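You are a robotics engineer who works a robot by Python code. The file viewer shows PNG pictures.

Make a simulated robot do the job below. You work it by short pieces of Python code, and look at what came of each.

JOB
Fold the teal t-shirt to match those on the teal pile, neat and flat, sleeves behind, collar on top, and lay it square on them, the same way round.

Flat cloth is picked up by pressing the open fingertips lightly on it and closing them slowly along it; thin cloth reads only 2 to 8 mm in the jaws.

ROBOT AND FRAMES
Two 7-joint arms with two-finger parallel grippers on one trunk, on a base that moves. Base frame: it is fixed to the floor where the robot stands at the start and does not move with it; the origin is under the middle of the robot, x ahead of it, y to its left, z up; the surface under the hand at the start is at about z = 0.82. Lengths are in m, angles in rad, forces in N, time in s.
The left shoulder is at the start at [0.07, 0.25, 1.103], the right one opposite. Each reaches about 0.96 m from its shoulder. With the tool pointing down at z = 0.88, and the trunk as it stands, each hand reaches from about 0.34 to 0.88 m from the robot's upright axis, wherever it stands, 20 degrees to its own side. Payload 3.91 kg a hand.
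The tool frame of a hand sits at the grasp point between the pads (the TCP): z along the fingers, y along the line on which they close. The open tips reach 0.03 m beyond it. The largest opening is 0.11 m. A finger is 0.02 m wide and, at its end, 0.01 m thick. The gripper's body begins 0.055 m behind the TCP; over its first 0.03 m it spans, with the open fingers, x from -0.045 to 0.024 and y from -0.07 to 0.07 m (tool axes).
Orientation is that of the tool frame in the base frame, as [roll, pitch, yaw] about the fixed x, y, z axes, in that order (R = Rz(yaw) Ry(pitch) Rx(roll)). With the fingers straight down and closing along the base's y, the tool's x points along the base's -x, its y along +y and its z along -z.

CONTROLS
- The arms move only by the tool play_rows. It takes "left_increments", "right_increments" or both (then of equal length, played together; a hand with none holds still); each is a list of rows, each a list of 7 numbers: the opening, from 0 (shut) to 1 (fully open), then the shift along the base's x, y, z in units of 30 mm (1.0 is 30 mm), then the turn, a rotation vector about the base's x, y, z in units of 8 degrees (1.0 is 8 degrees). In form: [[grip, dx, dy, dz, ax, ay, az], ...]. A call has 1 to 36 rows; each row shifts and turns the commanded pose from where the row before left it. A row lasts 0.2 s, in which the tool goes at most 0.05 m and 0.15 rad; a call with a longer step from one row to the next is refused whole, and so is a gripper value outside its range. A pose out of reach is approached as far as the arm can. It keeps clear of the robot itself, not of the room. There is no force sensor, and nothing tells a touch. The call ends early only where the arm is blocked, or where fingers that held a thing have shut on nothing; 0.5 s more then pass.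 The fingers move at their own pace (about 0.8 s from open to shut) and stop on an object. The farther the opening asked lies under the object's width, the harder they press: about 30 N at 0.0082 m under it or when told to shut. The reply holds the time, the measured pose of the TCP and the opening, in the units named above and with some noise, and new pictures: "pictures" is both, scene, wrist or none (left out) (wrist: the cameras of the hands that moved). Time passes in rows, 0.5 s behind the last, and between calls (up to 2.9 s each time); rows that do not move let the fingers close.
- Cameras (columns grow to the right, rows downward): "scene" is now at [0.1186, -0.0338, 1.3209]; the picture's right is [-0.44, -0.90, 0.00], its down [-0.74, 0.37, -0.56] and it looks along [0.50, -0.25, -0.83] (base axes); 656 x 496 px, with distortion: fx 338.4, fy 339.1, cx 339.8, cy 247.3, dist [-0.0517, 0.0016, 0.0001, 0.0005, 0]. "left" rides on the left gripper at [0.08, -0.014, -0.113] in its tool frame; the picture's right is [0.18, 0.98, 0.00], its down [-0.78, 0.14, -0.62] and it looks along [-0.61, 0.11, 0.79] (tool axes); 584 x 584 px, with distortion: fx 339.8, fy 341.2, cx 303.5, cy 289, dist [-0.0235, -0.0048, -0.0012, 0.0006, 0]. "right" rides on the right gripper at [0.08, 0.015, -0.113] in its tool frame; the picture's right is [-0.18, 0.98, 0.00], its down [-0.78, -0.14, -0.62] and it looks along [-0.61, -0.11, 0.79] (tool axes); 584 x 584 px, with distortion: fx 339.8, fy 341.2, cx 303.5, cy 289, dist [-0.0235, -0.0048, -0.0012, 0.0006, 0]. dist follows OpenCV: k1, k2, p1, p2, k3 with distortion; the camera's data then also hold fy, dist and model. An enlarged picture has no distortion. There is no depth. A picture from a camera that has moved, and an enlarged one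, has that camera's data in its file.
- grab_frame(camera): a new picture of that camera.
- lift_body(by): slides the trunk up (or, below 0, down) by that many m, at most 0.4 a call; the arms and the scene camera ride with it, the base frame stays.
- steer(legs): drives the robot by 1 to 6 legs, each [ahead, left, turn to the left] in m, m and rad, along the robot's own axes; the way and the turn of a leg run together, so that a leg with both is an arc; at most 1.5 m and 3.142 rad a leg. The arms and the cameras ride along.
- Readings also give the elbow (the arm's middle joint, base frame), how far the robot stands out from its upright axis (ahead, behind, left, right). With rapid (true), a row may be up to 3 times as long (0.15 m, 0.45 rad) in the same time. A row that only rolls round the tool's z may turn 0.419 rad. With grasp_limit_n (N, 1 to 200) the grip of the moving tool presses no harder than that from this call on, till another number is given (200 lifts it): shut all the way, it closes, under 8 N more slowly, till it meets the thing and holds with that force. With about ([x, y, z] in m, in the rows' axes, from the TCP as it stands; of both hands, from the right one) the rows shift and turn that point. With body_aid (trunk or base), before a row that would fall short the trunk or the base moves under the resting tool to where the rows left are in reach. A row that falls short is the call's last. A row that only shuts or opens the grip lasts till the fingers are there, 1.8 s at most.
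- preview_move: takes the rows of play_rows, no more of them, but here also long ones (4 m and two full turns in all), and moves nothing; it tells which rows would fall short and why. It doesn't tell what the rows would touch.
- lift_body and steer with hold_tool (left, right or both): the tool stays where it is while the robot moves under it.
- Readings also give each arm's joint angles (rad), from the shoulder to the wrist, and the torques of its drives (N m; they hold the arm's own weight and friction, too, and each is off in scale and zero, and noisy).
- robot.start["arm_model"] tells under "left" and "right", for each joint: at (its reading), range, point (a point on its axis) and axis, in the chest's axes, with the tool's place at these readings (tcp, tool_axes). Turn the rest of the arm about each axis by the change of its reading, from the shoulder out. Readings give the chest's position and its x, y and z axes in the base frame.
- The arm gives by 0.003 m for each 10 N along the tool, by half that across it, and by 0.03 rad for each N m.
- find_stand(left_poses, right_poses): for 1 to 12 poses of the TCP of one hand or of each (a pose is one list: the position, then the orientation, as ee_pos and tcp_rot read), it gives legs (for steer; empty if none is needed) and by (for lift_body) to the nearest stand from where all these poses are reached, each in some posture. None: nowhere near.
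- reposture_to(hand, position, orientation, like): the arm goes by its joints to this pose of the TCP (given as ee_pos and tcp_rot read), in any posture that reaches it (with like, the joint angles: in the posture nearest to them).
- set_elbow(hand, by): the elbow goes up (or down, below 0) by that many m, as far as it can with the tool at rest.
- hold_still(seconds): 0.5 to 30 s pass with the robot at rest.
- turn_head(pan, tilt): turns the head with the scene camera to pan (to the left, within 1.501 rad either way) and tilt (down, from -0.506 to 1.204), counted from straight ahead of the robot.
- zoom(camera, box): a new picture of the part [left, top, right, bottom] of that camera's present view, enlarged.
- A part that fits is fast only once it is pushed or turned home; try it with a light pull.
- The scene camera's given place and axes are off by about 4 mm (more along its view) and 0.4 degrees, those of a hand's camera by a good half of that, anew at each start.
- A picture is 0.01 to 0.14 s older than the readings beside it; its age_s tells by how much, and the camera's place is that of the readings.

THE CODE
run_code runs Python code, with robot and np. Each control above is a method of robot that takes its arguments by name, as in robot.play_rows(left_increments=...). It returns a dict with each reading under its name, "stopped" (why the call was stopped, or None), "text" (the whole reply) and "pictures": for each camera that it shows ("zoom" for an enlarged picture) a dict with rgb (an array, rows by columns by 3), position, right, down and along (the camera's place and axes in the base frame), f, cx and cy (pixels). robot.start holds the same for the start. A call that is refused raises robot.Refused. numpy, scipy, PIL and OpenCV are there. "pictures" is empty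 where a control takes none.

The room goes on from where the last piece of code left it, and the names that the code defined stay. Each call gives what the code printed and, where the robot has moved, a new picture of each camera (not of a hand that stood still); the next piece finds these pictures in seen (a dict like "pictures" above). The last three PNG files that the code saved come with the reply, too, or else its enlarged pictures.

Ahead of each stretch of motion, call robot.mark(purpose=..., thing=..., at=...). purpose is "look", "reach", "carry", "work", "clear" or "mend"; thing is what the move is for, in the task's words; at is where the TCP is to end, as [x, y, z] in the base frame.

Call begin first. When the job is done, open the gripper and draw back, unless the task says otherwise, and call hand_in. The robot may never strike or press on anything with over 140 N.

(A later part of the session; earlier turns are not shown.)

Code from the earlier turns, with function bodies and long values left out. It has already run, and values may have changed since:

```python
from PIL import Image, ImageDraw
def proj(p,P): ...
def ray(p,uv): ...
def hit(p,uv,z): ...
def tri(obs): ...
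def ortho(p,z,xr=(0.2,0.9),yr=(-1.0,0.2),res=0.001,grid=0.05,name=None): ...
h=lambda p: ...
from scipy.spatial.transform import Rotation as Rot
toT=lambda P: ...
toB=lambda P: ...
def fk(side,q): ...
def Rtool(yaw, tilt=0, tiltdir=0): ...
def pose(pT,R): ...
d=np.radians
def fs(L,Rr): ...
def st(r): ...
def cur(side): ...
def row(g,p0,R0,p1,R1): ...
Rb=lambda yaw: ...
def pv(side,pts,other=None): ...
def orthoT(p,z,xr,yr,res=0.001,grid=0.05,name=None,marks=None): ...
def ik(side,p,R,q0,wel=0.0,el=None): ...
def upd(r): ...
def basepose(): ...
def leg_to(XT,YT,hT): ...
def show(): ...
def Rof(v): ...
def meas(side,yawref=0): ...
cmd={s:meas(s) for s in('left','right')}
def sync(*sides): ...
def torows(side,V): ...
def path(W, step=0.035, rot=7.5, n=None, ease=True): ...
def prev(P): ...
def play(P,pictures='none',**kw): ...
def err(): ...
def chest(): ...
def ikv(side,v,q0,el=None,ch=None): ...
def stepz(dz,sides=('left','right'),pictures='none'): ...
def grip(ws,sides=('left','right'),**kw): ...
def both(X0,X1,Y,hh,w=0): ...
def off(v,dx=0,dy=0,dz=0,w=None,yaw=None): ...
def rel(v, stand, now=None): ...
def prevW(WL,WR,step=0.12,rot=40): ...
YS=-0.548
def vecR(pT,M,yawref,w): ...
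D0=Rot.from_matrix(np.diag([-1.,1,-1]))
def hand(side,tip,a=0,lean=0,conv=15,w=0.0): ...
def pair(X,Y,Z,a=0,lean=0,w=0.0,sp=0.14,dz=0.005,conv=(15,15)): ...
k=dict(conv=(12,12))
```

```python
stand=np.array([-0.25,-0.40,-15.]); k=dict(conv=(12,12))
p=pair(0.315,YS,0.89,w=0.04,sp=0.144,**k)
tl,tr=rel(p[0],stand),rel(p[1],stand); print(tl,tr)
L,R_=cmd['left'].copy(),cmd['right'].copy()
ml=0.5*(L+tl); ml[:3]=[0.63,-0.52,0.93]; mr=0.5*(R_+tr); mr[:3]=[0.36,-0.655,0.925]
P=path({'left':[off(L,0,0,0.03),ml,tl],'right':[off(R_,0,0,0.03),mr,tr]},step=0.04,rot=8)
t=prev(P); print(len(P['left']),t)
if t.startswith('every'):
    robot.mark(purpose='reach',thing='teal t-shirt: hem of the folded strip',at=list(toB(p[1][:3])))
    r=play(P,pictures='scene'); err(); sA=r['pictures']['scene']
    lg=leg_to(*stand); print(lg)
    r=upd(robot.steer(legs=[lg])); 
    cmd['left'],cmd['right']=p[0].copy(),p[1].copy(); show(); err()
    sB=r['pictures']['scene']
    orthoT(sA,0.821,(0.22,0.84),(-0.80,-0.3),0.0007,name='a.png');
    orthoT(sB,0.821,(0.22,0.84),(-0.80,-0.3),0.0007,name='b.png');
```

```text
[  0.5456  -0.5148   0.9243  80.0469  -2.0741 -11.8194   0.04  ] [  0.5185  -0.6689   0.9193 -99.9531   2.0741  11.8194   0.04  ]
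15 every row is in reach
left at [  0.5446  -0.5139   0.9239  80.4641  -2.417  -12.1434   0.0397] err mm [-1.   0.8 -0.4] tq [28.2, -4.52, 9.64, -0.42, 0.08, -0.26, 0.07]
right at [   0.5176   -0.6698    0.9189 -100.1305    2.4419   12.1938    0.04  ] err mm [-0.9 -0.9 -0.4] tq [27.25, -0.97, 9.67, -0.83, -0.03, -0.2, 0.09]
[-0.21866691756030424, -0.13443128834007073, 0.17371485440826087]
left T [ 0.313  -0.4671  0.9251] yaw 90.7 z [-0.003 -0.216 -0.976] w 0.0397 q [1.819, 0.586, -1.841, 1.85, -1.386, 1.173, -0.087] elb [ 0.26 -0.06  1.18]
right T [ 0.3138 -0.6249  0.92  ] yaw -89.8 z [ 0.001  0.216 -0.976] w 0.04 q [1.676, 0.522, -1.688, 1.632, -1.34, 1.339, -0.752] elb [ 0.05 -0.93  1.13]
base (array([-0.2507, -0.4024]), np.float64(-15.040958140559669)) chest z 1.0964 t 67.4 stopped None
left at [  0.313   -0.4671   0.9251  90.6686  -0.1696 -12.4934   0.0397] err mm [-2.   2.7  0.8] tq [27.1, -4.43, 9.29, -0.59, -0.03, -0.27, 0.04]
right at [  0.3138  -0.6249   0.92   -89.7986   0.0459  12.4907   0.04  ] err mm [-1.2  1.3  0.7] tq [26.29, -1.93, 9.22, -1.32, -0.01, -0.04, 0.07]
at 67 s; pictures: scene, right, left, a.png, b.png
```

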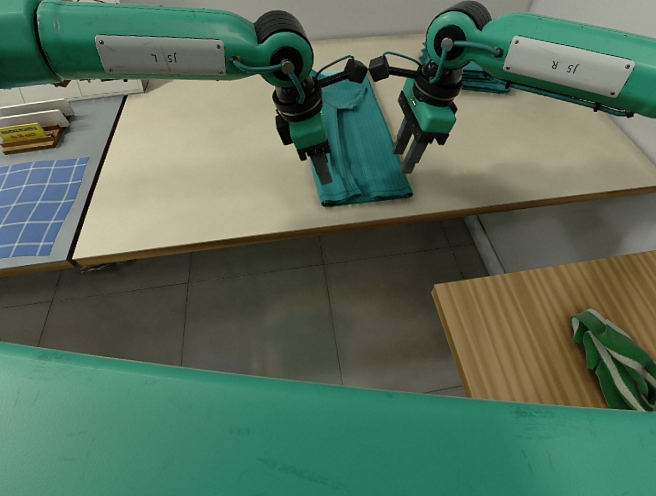

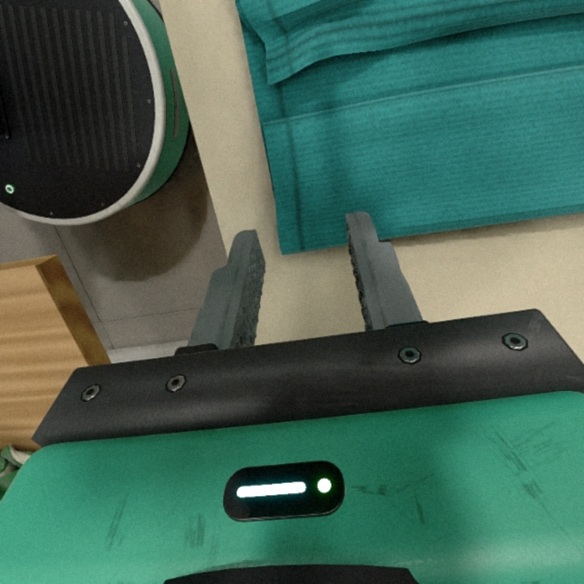

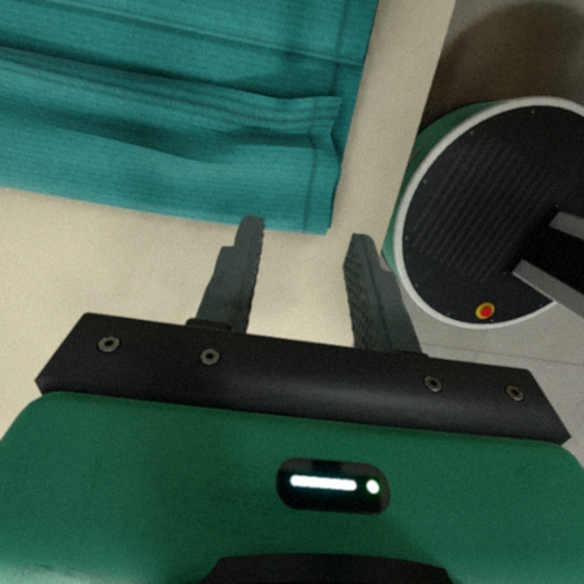

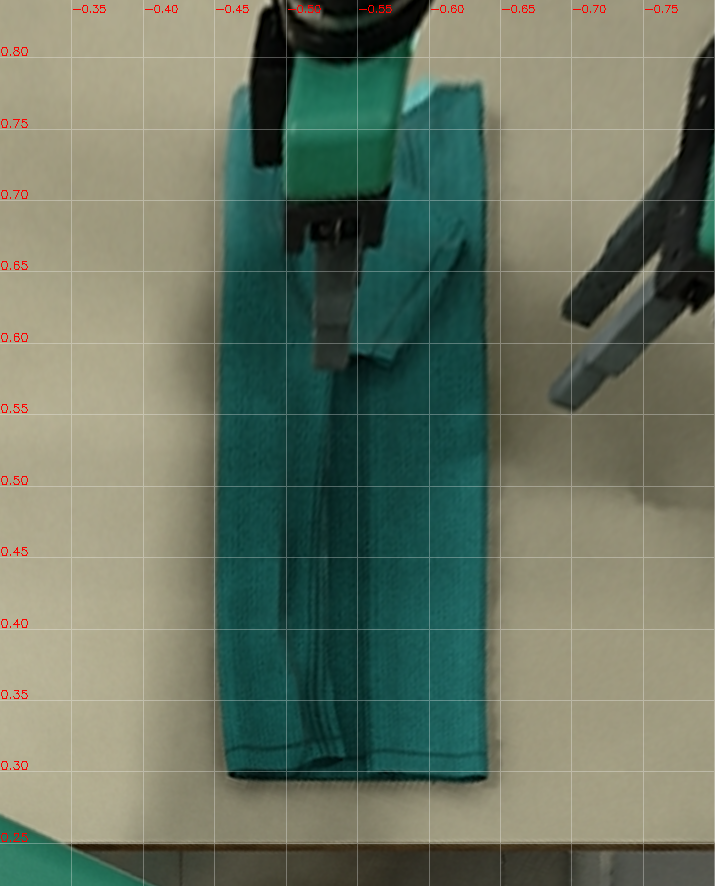

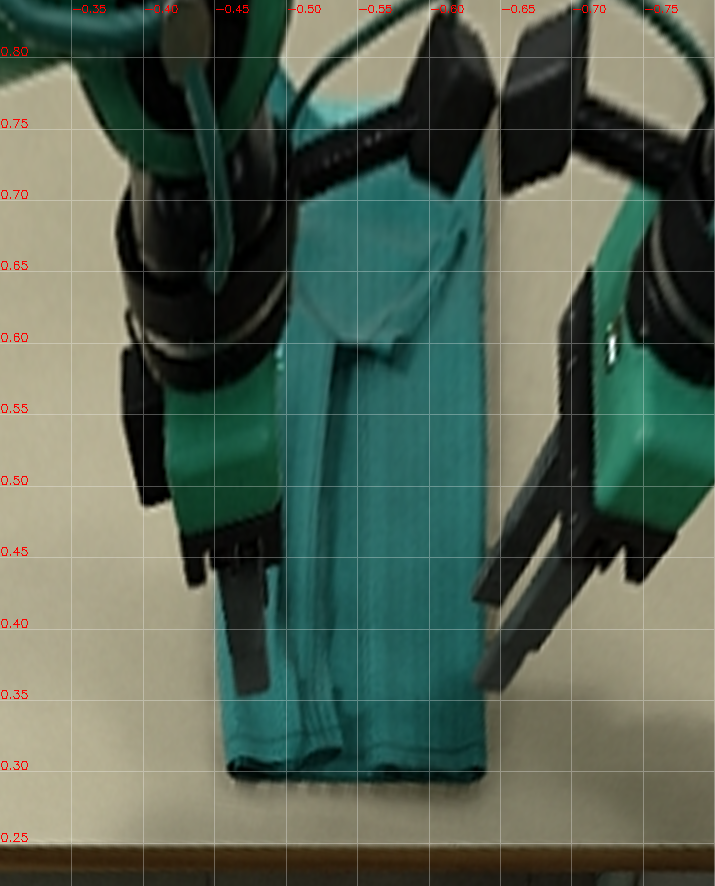

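```python
pc=dict(seen)
zz_=robot.zoom(camera='scene',box=[295,130,425,220])['pictures']['zoom']; Image.fromarray(zz_['rgb']).save('a.png')
orthoT(pc['right'],0.826,(0.22,0.50),(-0.70,-0.42),0.0005,name='c.png');
orthoT(pc['left'],0.830,(0.22,0.50),(-0.70,-0.42),0.0005,name='b.png');
```

```text
at 67 s; pictures: a.png, c.png, b.png
```

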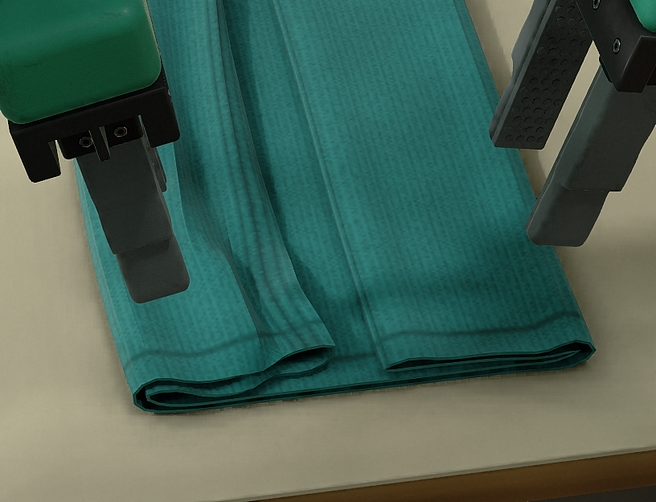

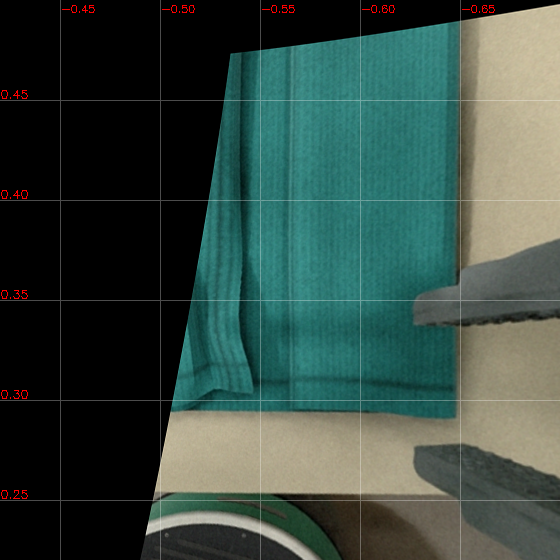

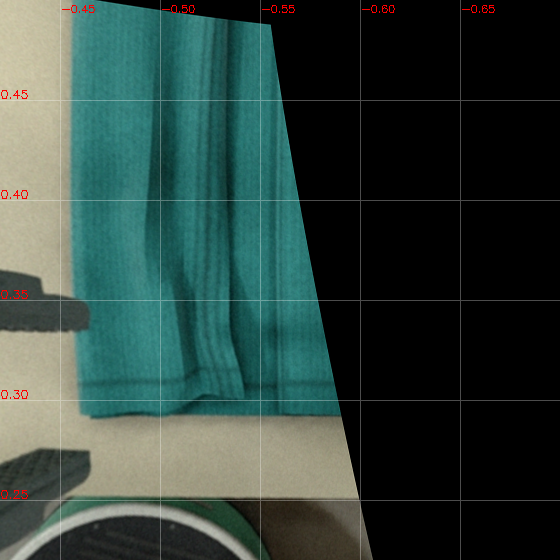

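```python
cmd['left'][:3]+=[-0.001,0.002,0.001]; cmd['right'][:3]+=[0,0.002,0.001]
yl,yr=-0.480,-0.626
def hp(X,Z,lean=0,w=0.0,dy=0,dxl=-0.001,dz=0.005,cv=15):
    return hand('left',[X+dxl,yl+dy,Z+dz],0,lean,cv,w),hand('right',[X,yr+dy,Z],0,lean,cv,w)
def pth(ps,**kw): return path({'left':[p[0] for p in ps],'right':[p[1] for p in ps]},**kw)
P=pth([hp(0.321,0.838,w=0.045),hp(0.321,0.8245,w=0.045)],step=0.017)
t=prev(P); print(len(P['left']),t)
robot.mark(purpose='reach',thing='teal t-shirt: hem of the folded strip',at=list(toB(P['right'][-1][:3])))
r=play(P); err()
```

```text
6 every row is in reach
left at [  0.3194  -0.4721   0.8592  90.5764   0.0702 -15.8137   0.045 ] err mm [-0.6  0.1  0.7] tq [25.75, -3.38, 7.91, 0.14, -0.03, -0.07, 0.16]
right at [  0.3198  -0.6345   0.8527 -89.761   -0.2647  15.297    0.045 ] err mm [-1.2 -0.7 -0.8] tq [27.92, -0.48, 9.78, -0.07, 0.2, -0.05, 0.0]
at 69 s; pictures: scene, right, left
```

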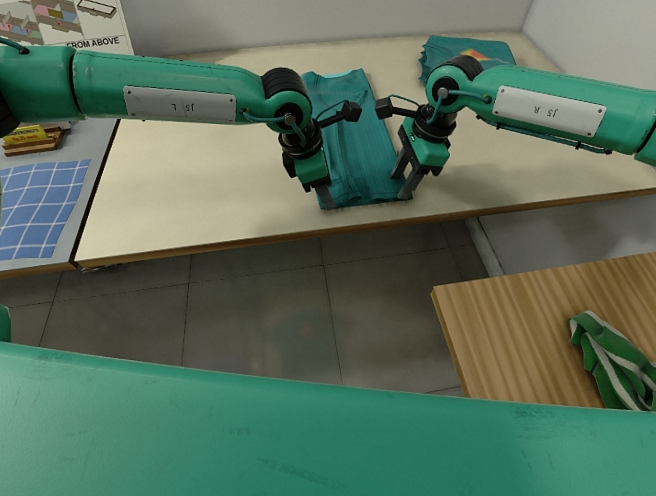

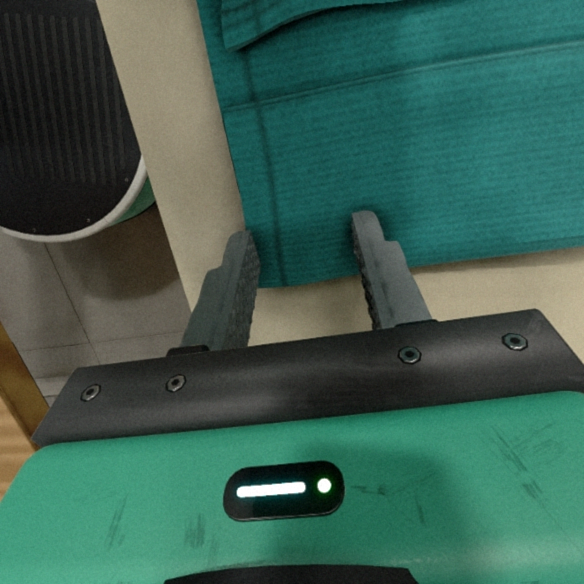

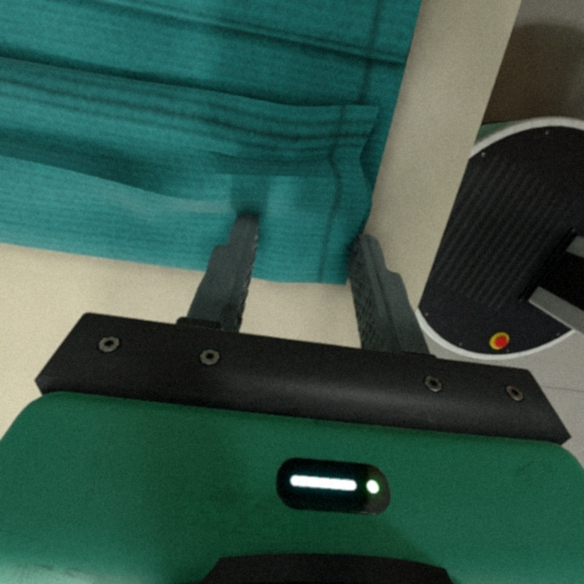

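```python
stepz({'left':-0.0015,'right':-0.003});
```

```text
left at [  0.3195  -0.4719   0.8588  90.5859   0.139  -15.813    0.045 ] err mm [-0.5  0.3  1.8] tq [24.08, -2.25, 6.64, 0.16, -0.11, 0.35, 0.16]
right at [  0.3195  -0.6347   0.8497 -89.761   -0.2647  15.297    0.045 ] err mm [-1.5 -0.9 -0.8] tq [27.05, -1.07, 9.43, -0.23, 0.13, -0.06, -0.05]
at 70 s; pictures: scene
```

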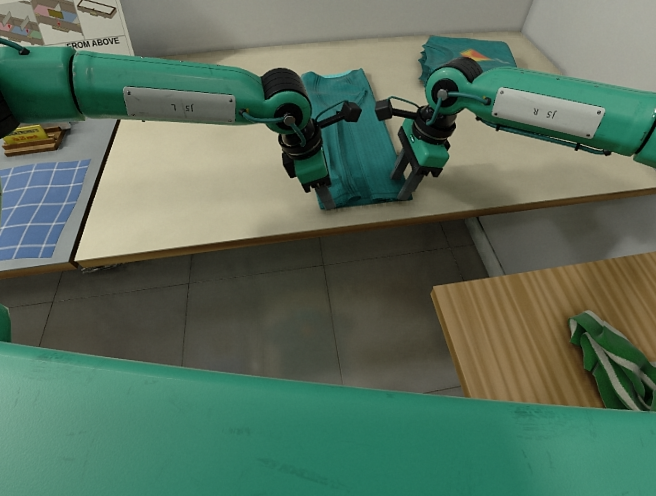

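```python
stepz(-0.003,('right',));
```

```text
left at [  0.3194  -0.4718   0.8589  90.5859   0.1401 -15.9276   0.045 ] err mm [-0.6  0.4  1.9] tq [23.98, -2.66, 6.46, 0.07, -0.19, 0.24, 0.16]
right at [  0.3201  -0.6346   0.849  -89.761   -0.2647  15.297    0.045 ] err mm [-0.9 -0.8  1.5] tq [24.86, -0.77, 8.39, -0.57, -0.08, -0.05, -0.07]
at 70 s; pictures: scene
```

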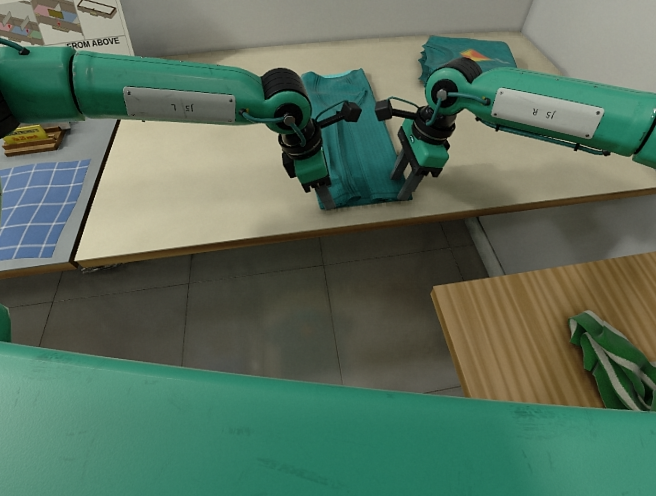

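```python
robot.mark(purpose='work',thing='teal t-shirt: pinch the hem',at=list(toB(cmd['right'][:3])))
grip([0.036,0.027,0.018,0.009,0.0]);
robot.zoom(camera='right',box=[220,140,400,320]);robot.zoom(camera='left',box=[220,140,400,320]);robot.zoom(camera='scene',box=[300,150,425,225]);
```

```text
left at [  0.3197  -0.4721   0.8589  90.6756  -0.0177 -15.5285   0.0059] err mm [-0.3  0.2  1.9] tq [23.75, -2.7, 6.37, 0.36, -0.13, 0.45, 0.18]
right at [  0.3202  -0.6344   0.849  -89.629   -0.01    15.2982   0.0087] err mm [-0.8 -0.7  1.5] tq [25.02, -0.7, 7.99, -0.01, 0.08, 0.08, -0.01]
at 77 s; pictures: scene, right, left, 203_zoom.png, 204_zoom.png, 205_zoom.png
```

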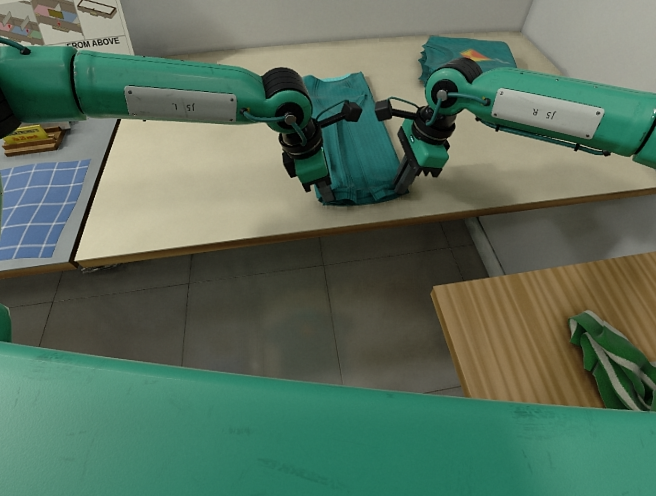

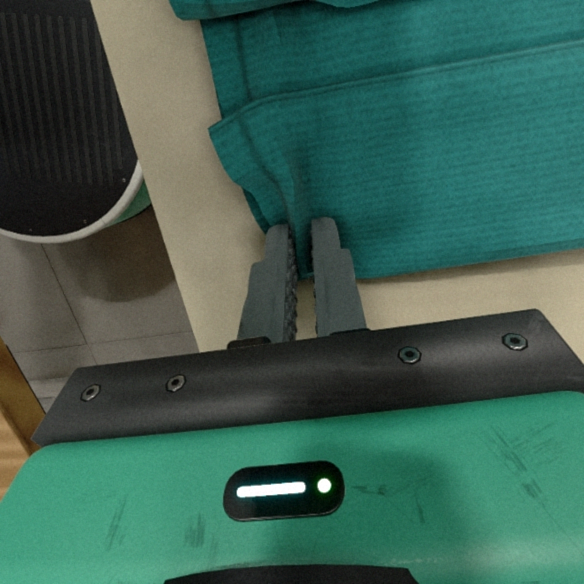

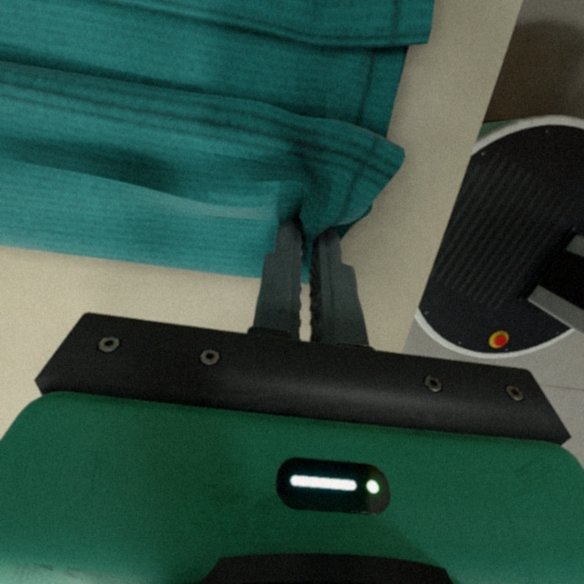

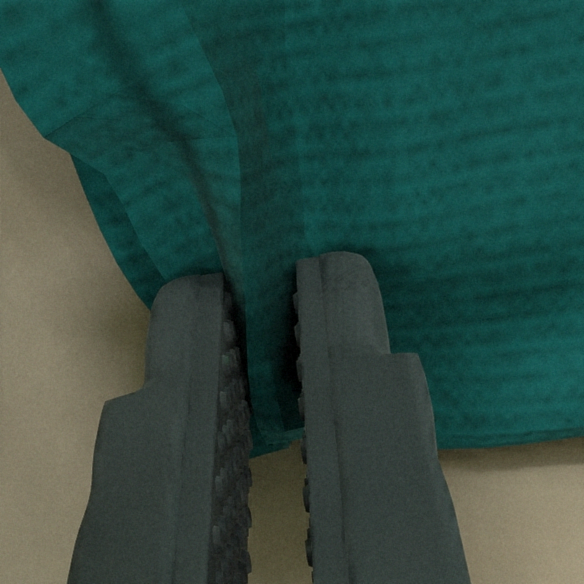

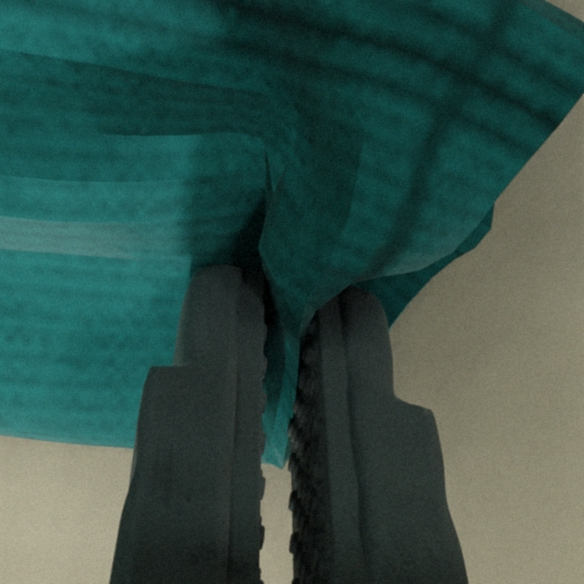

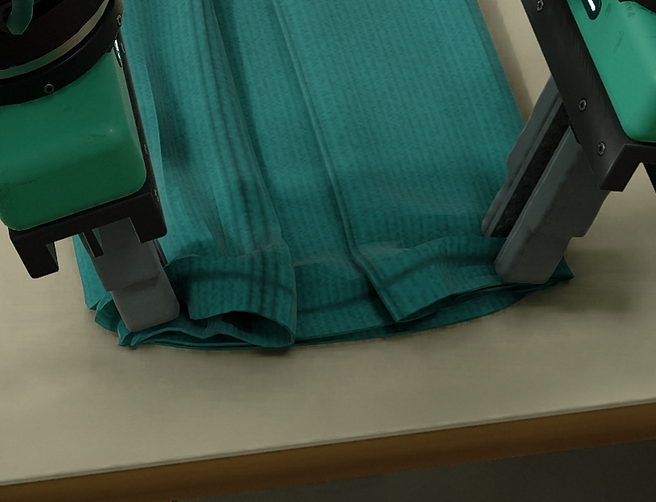

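```python
def hp(X,Z,lean=0,w=0.0,dy=0,dxl=-0.001,dz=0.008,cv=15):
    return hand('left',[X+dxl,yl+dy,Z+dz],0,lean,cv,w),hand('right',[X,yr+dy,Z],0,lean,cv,w)
P=pth([hp(0.312,0.84),hp(0.27,0.90),hp(0.19,0.99)],step=0.024)
t=prev(P); print(len(P['left']),t)
robot.mark(purpose='work',thing='teal t-shirt: lift the hem and draw the strip to the edge',at=list(toB(P['right'][-1][:3])))
r=play(P); err()
```

```text
11 every row is in reach
left at [  0.1893  -0.4715   1.0265  90.661   -0.1377 -15.1861   0.0059] err mm [ 0.3  0.7 -0.5] tq [23.75, -3.97, 8.11, -2.38, -0.06, -0.14, 0.19]
right at [  0.1896  -0.6343   1.0184 -89.6614  -0.1817  15.6983   0.005 ] err mm [-0.4 -0.6 -0.6] tq [21.49, -2.22, 8.91, -1.73, 0.06, -0.15, 0.0]
at 80 s; pictures: scene, right, left
```

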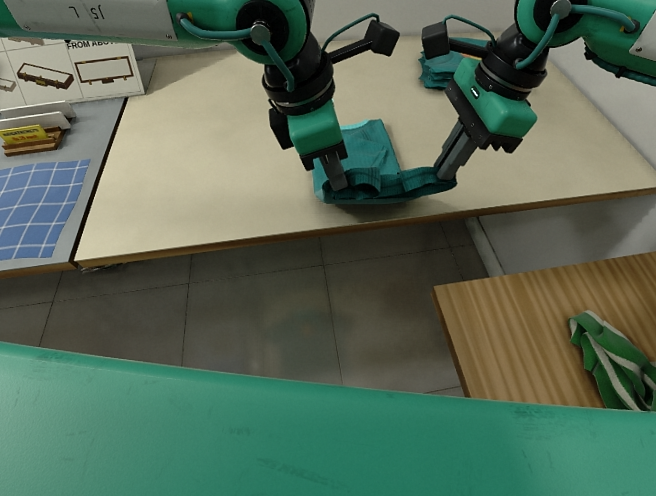

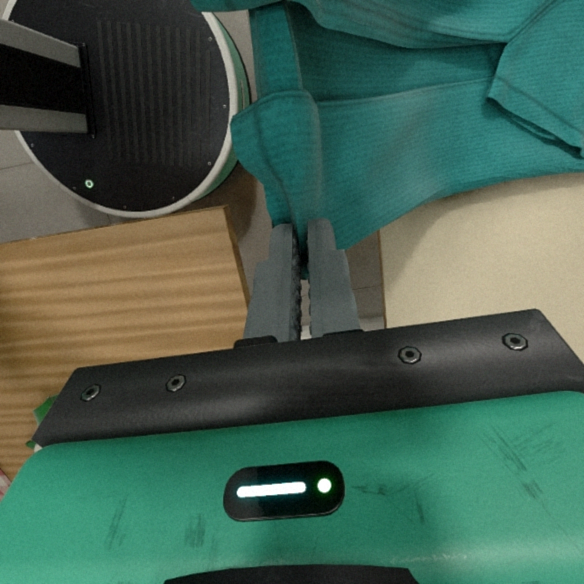

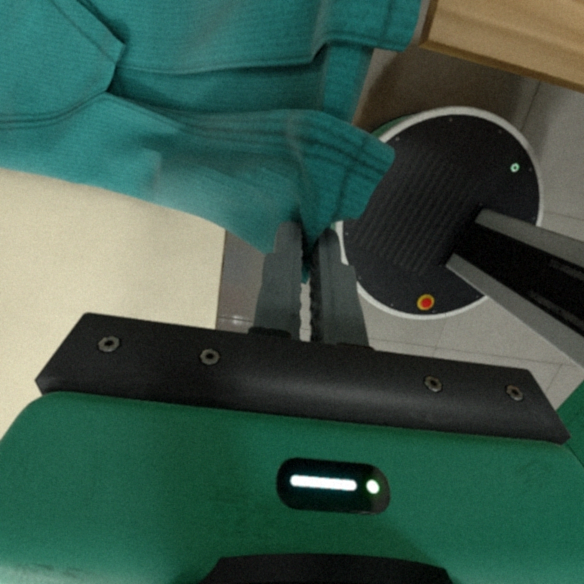

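```python
pc=dict(seen)
zz_=robot.zoom(camera='scene',box=[300,105,470,225])['pictures']['zoom']; Image.fromarray(zz_['rgb']).resize((984,753),Image.LANCZOS).save('a.png')
orthoT(zz_,0.821,(0.22,0.70),(-0.75,-0.38),0.0006,name='b.png');
# column position from the hand pictures
print(toT(hit(pc['left'],[(482,208),(448,262)],0.25)),basepose())
```

```text
[[-0.35   -0.4646  0.25  ]
 [-0.3092 -0.3012  0.25  ]] (array([-0.2507, -0.4024]), np.float64(-15.040958140559669))
at 80 s; pictures: a.png, b.png
```

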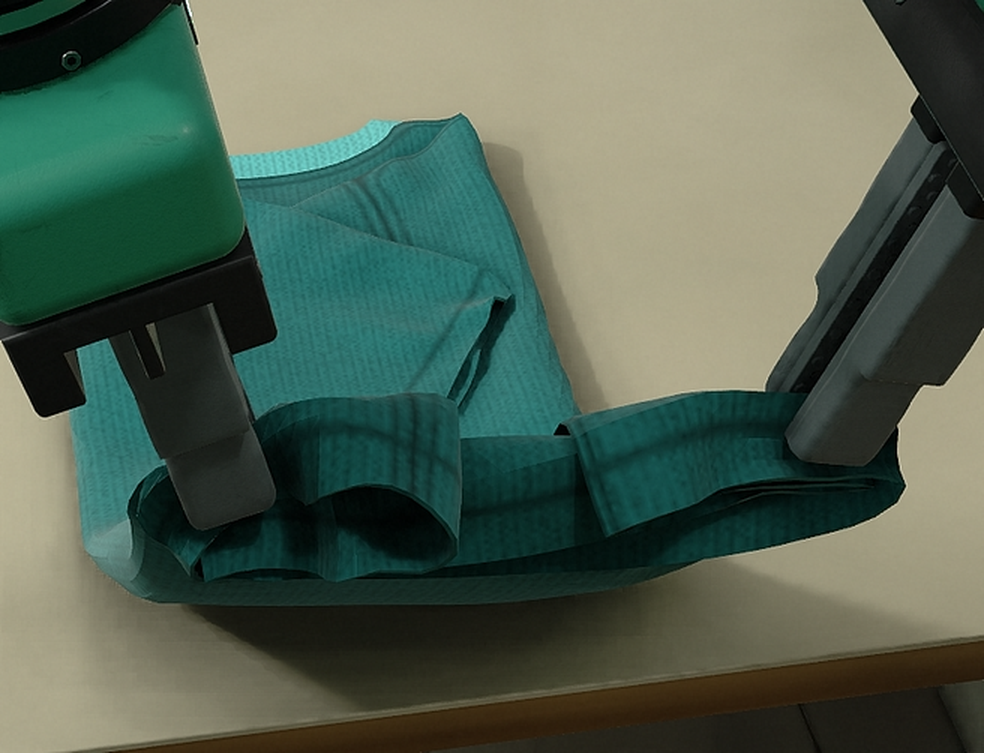

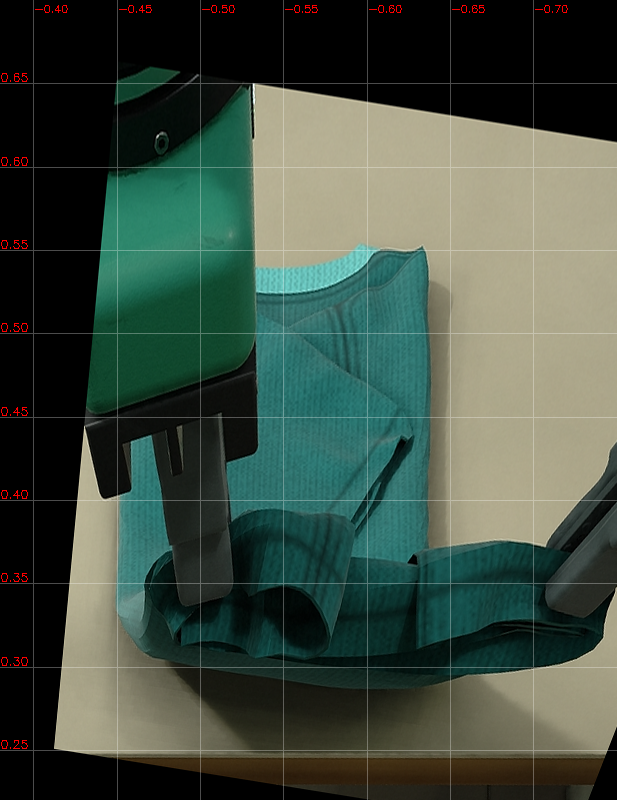

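```python
P=pth([hp(0.122,1.007)],step=0.02)
sv={s:cmd[s].copy() for s in cmd}
for s in P: cmd[s]=P[s][-1]
P2=pth([hp(0.18,1.025),hp(0.25,1.032),hp(0.33,0.998),hp(0.38,0.935)],step=0.026)
cmd.update(sv)
PP={s:np.vstack([P[s],P2[s]]) for s in P}
t=prev(PP); print(len(PP['left']),t)
if t.startswith('every'):
    robot.mark(purpose='work',thing='teal t-shirt: fold the hem over to the collar',at=list(toB(PP['right'][-1][:3])))
    r=play(PP); err()
    zz_=robot.zoom(camera='scene',box=[290,120,460,250])['pictures']['zoom']; Image.fromarray(zz_['rgb']).resize((984,753),Image.LANCZOS).save('a.png')
```

```text
18 every row is in reach
left at [  0.3787  -0.4712   0.9715  90.6457  -0.2537 -15.1873   0.0059] err mm [-0.3  1.  -0.5] tq [29.19, -3.34, 9.32, -1.0, 0.01, -0.21, 0.17]
right at [  0.3793  -0.6344   0.9631 -89.702    0.1203  15.4707   0.005 ] err mm [-0.7 -0.6 -0.9] tq [30.03, -0.77, 9.62, -1.03, 0.19, -0.07, 0.01]
at 85 s; pictures: scene, right, left, a.png
```

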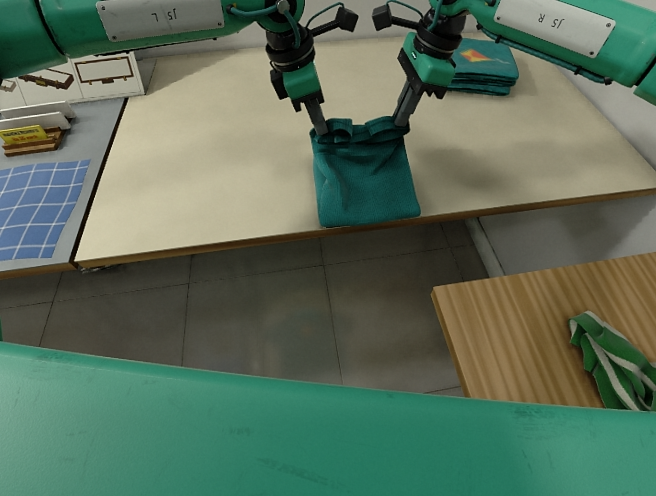

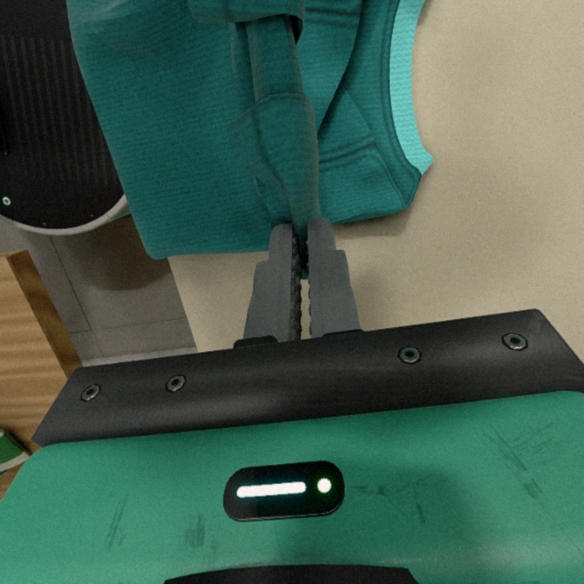

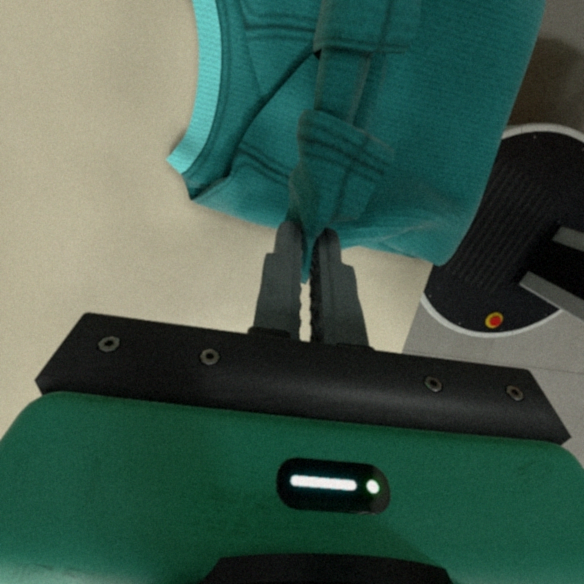

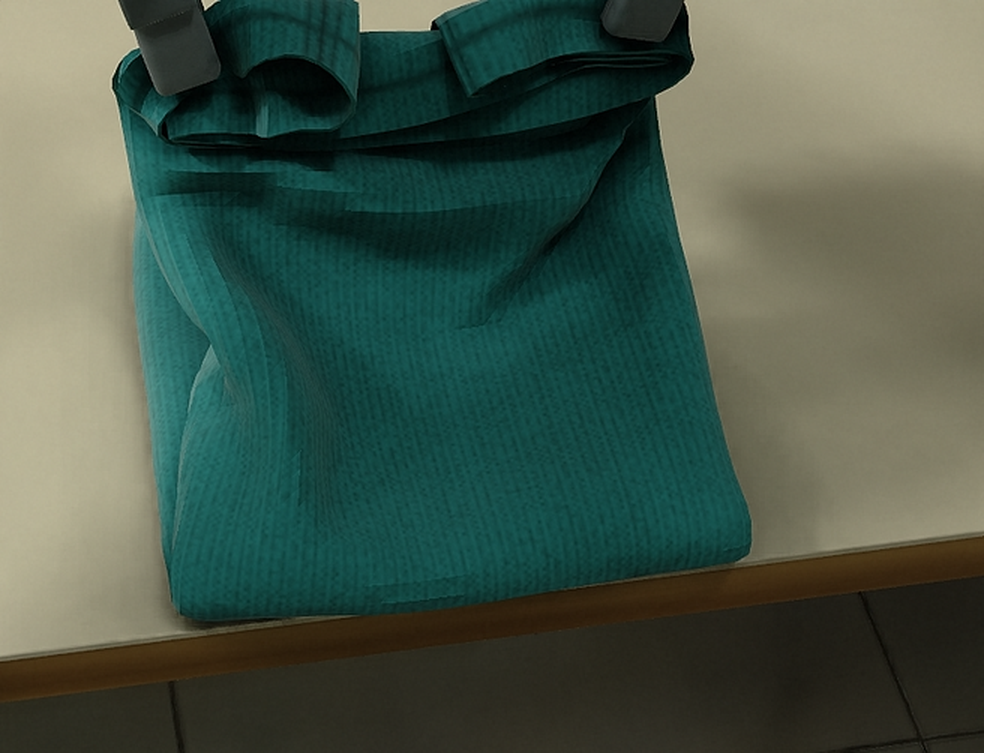

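```python
pc=dict(seen)
orthoT(pc['right'],0.823,(0.18,0.52),(-0.72,-0.40),0.0005,name='c.png');
orthoT(pc['left'],0.831,(0.18,0.52),(-0.72,-0.40),0.0005,name='b.png');
print(toT(hit(pc['right'],[(433,160),(414,205),(150,256),(170,259),(198,352)],0.822)))
print(toT(hit(pc['left'],[(167,159),(190,197),(443,263),(433,266),(406,352)],0.830)))
```

```text
[[ 0.4745 -0.6107  0.822 ]
 [ 0.4592 -0.6414  0.822 ]
 [ 0.237  -0.6488  0.822 ]
 [ 0.2535 -0.6541  0.822 ]
 [ 0.2509 -0.7479  0.822 ]]
[[ 0.4785 -0.4941  0.83  ]
 [ 0.4602 -0.4695  0.83  ]
 [ 0.2445 -0.4518  0.83  ]
 [ 0.2524 -0.4477  0.83  ]
 [ 0.2495 -0.3596  0.83  ]]
at 85 s; pictures: c.png, b.png
```

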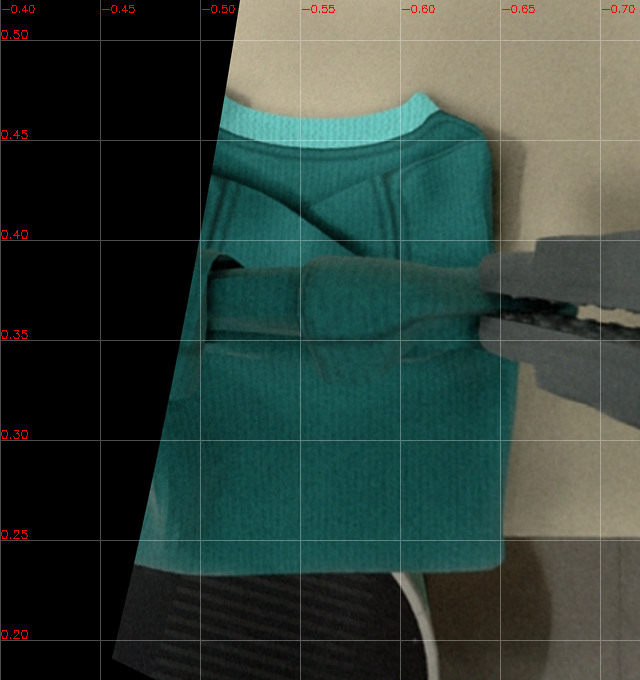

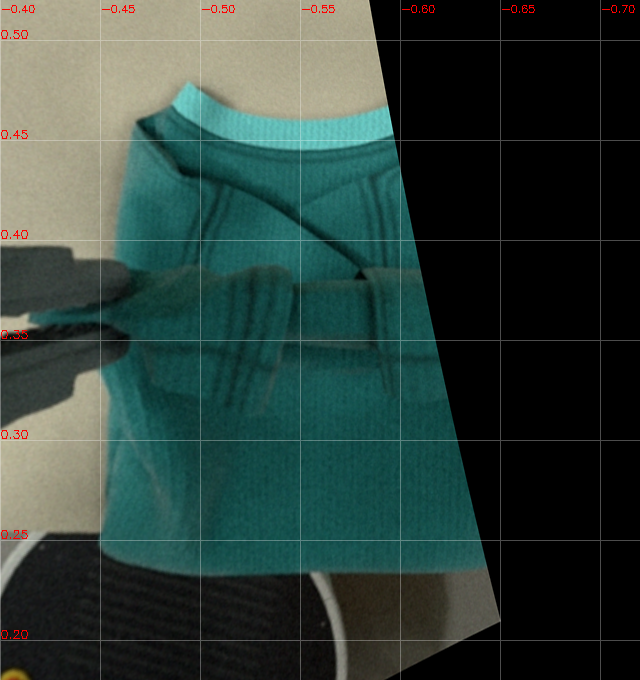

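```python
P=pth([hp(0.40,0.89),hp(0.408,0.838)],step=0.02)
t=prev(P); print(len(P['left']),t)
r=play(P,pictures='both'); err(); pc=r['pictures']
zz_=robot.zoom(camera='scene',box=[290,120,460,250])['pictures']['zoom']; Image.fromarray(zz_['rgb']).resize((984,753),Image.LANCZOS).save('a.png')
orthoT(pc['right'],0.827,(0.18,0.52),(-0.72,-0.40),0.0005,name='c.png');
orthoT(pc['left'],0.835,(0.18,0.52),(-0.72,-0.40),0.0005,name='b.png');
```

```text
7 every row is in reach
left at [  0.4069  -0.4715   0.8752  90.653   -0.1943 -15.3013   0.0059] err mm [-0.1  0.7  0.2] tq [29.26, -2.77, 8.65, -0.07, 0.13, -0.04, 0.17]
right at [  0.407   -0.6341   0.8672 -89.759    0.1366  15.2987   0.005 ] err mm [-1.  -0.3  0.2] tq [29.77, -0.6, 8.92, -0.59, 0.17, -0.06, -0.06]
at 87 s; pictures: scene, right, left, a.png, c.png, b.png
```

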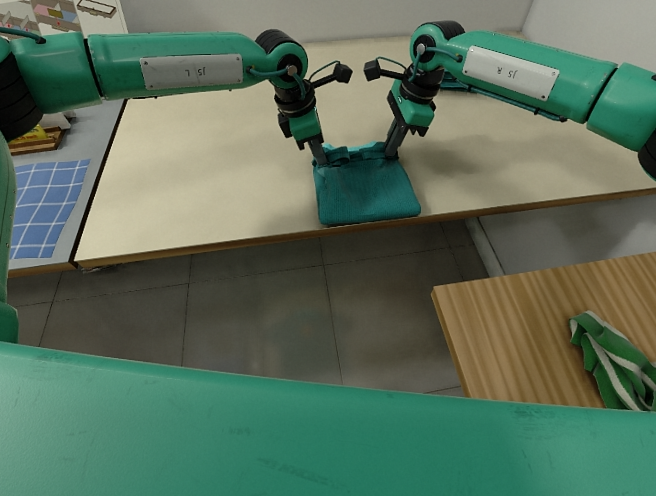

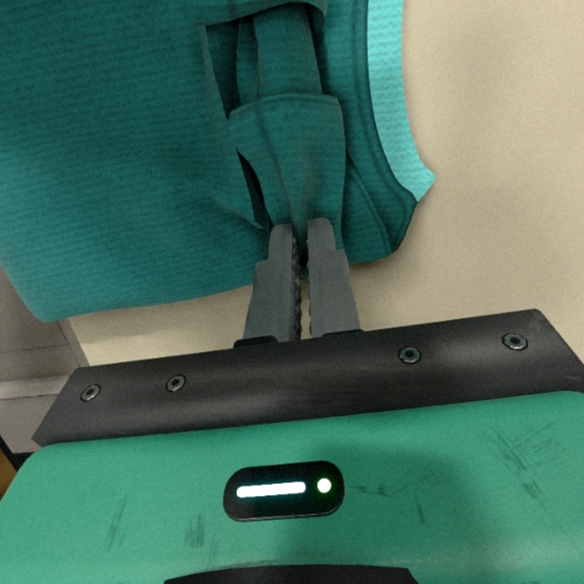

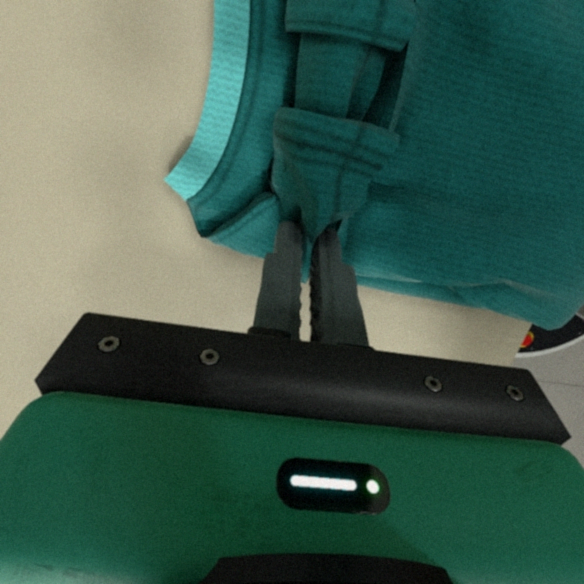

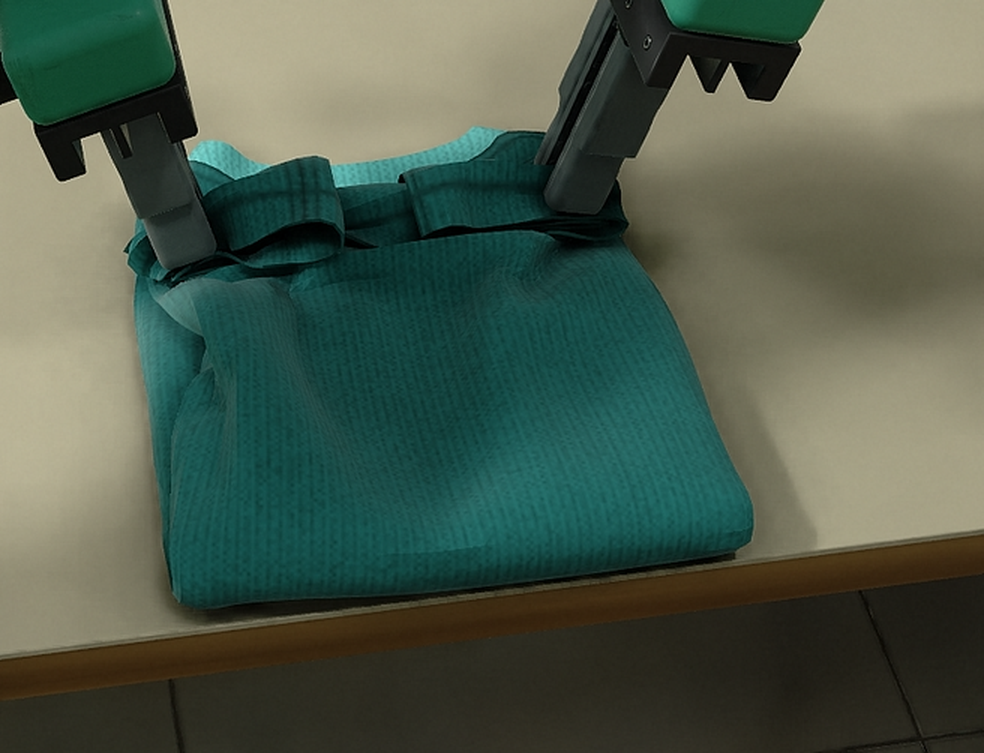

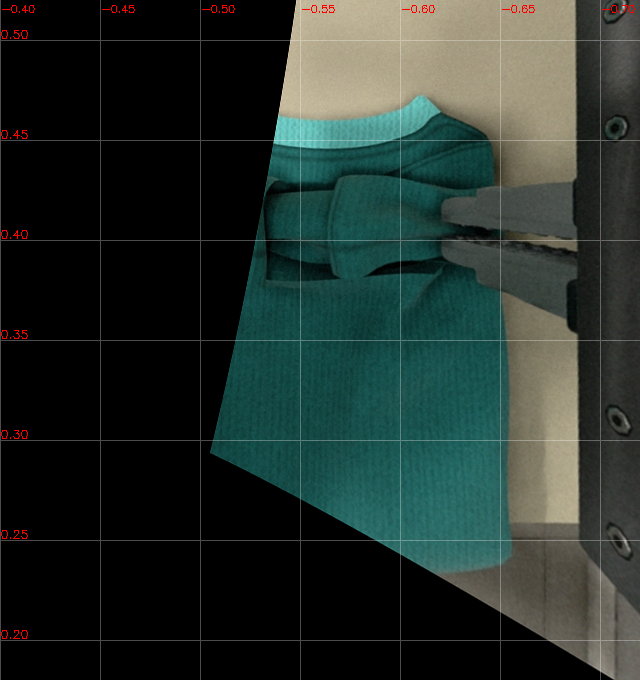

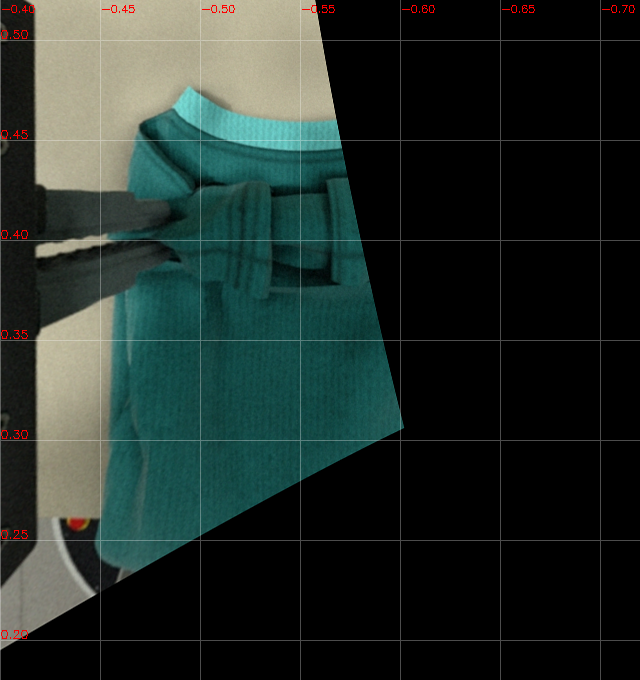

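```python
P=pth([hp(0.392,0.840)],n=3)
r=play(P,pictures='both'); err(); pc=r['pictures']
zz_=robot.zoom(camera='scene',box=[290,120,460,250])['pictures']['zoom']; Image.fromarray(zz_['rgb']).resize((984,753),Image.LANCZOS).save('a.png')
orthoT(pc['right'],0.827,(0.18,0.52),(-0.72,-0.40),0.0005,name='c.png');
orthoT(pc['left'],0.835,(0.18,0.52),(-0.72,-0.40),0.0005,name='b.png');
```

```text
left at [  0.3907  -0.4713   0.8767  90.6607  -0.1364 -15.3006   0.0059] err mm [-0.3  1.  -0.3] tq [28.61, -3.28, 8.46, 0.32, 0.05, -0.12, 0.15]
right at [  0.3916  -0.6344   0.8693 -89.7592   0.1361  15.4133   0.005 ] err mm [-0.4 -0.7  0.3] tq [30.09, -0.34, 9.08, -0.45, 0.25, 0.09, -0.01]
at 91 s; pictures: scene, right, left, a.png, c.png, b.png
```

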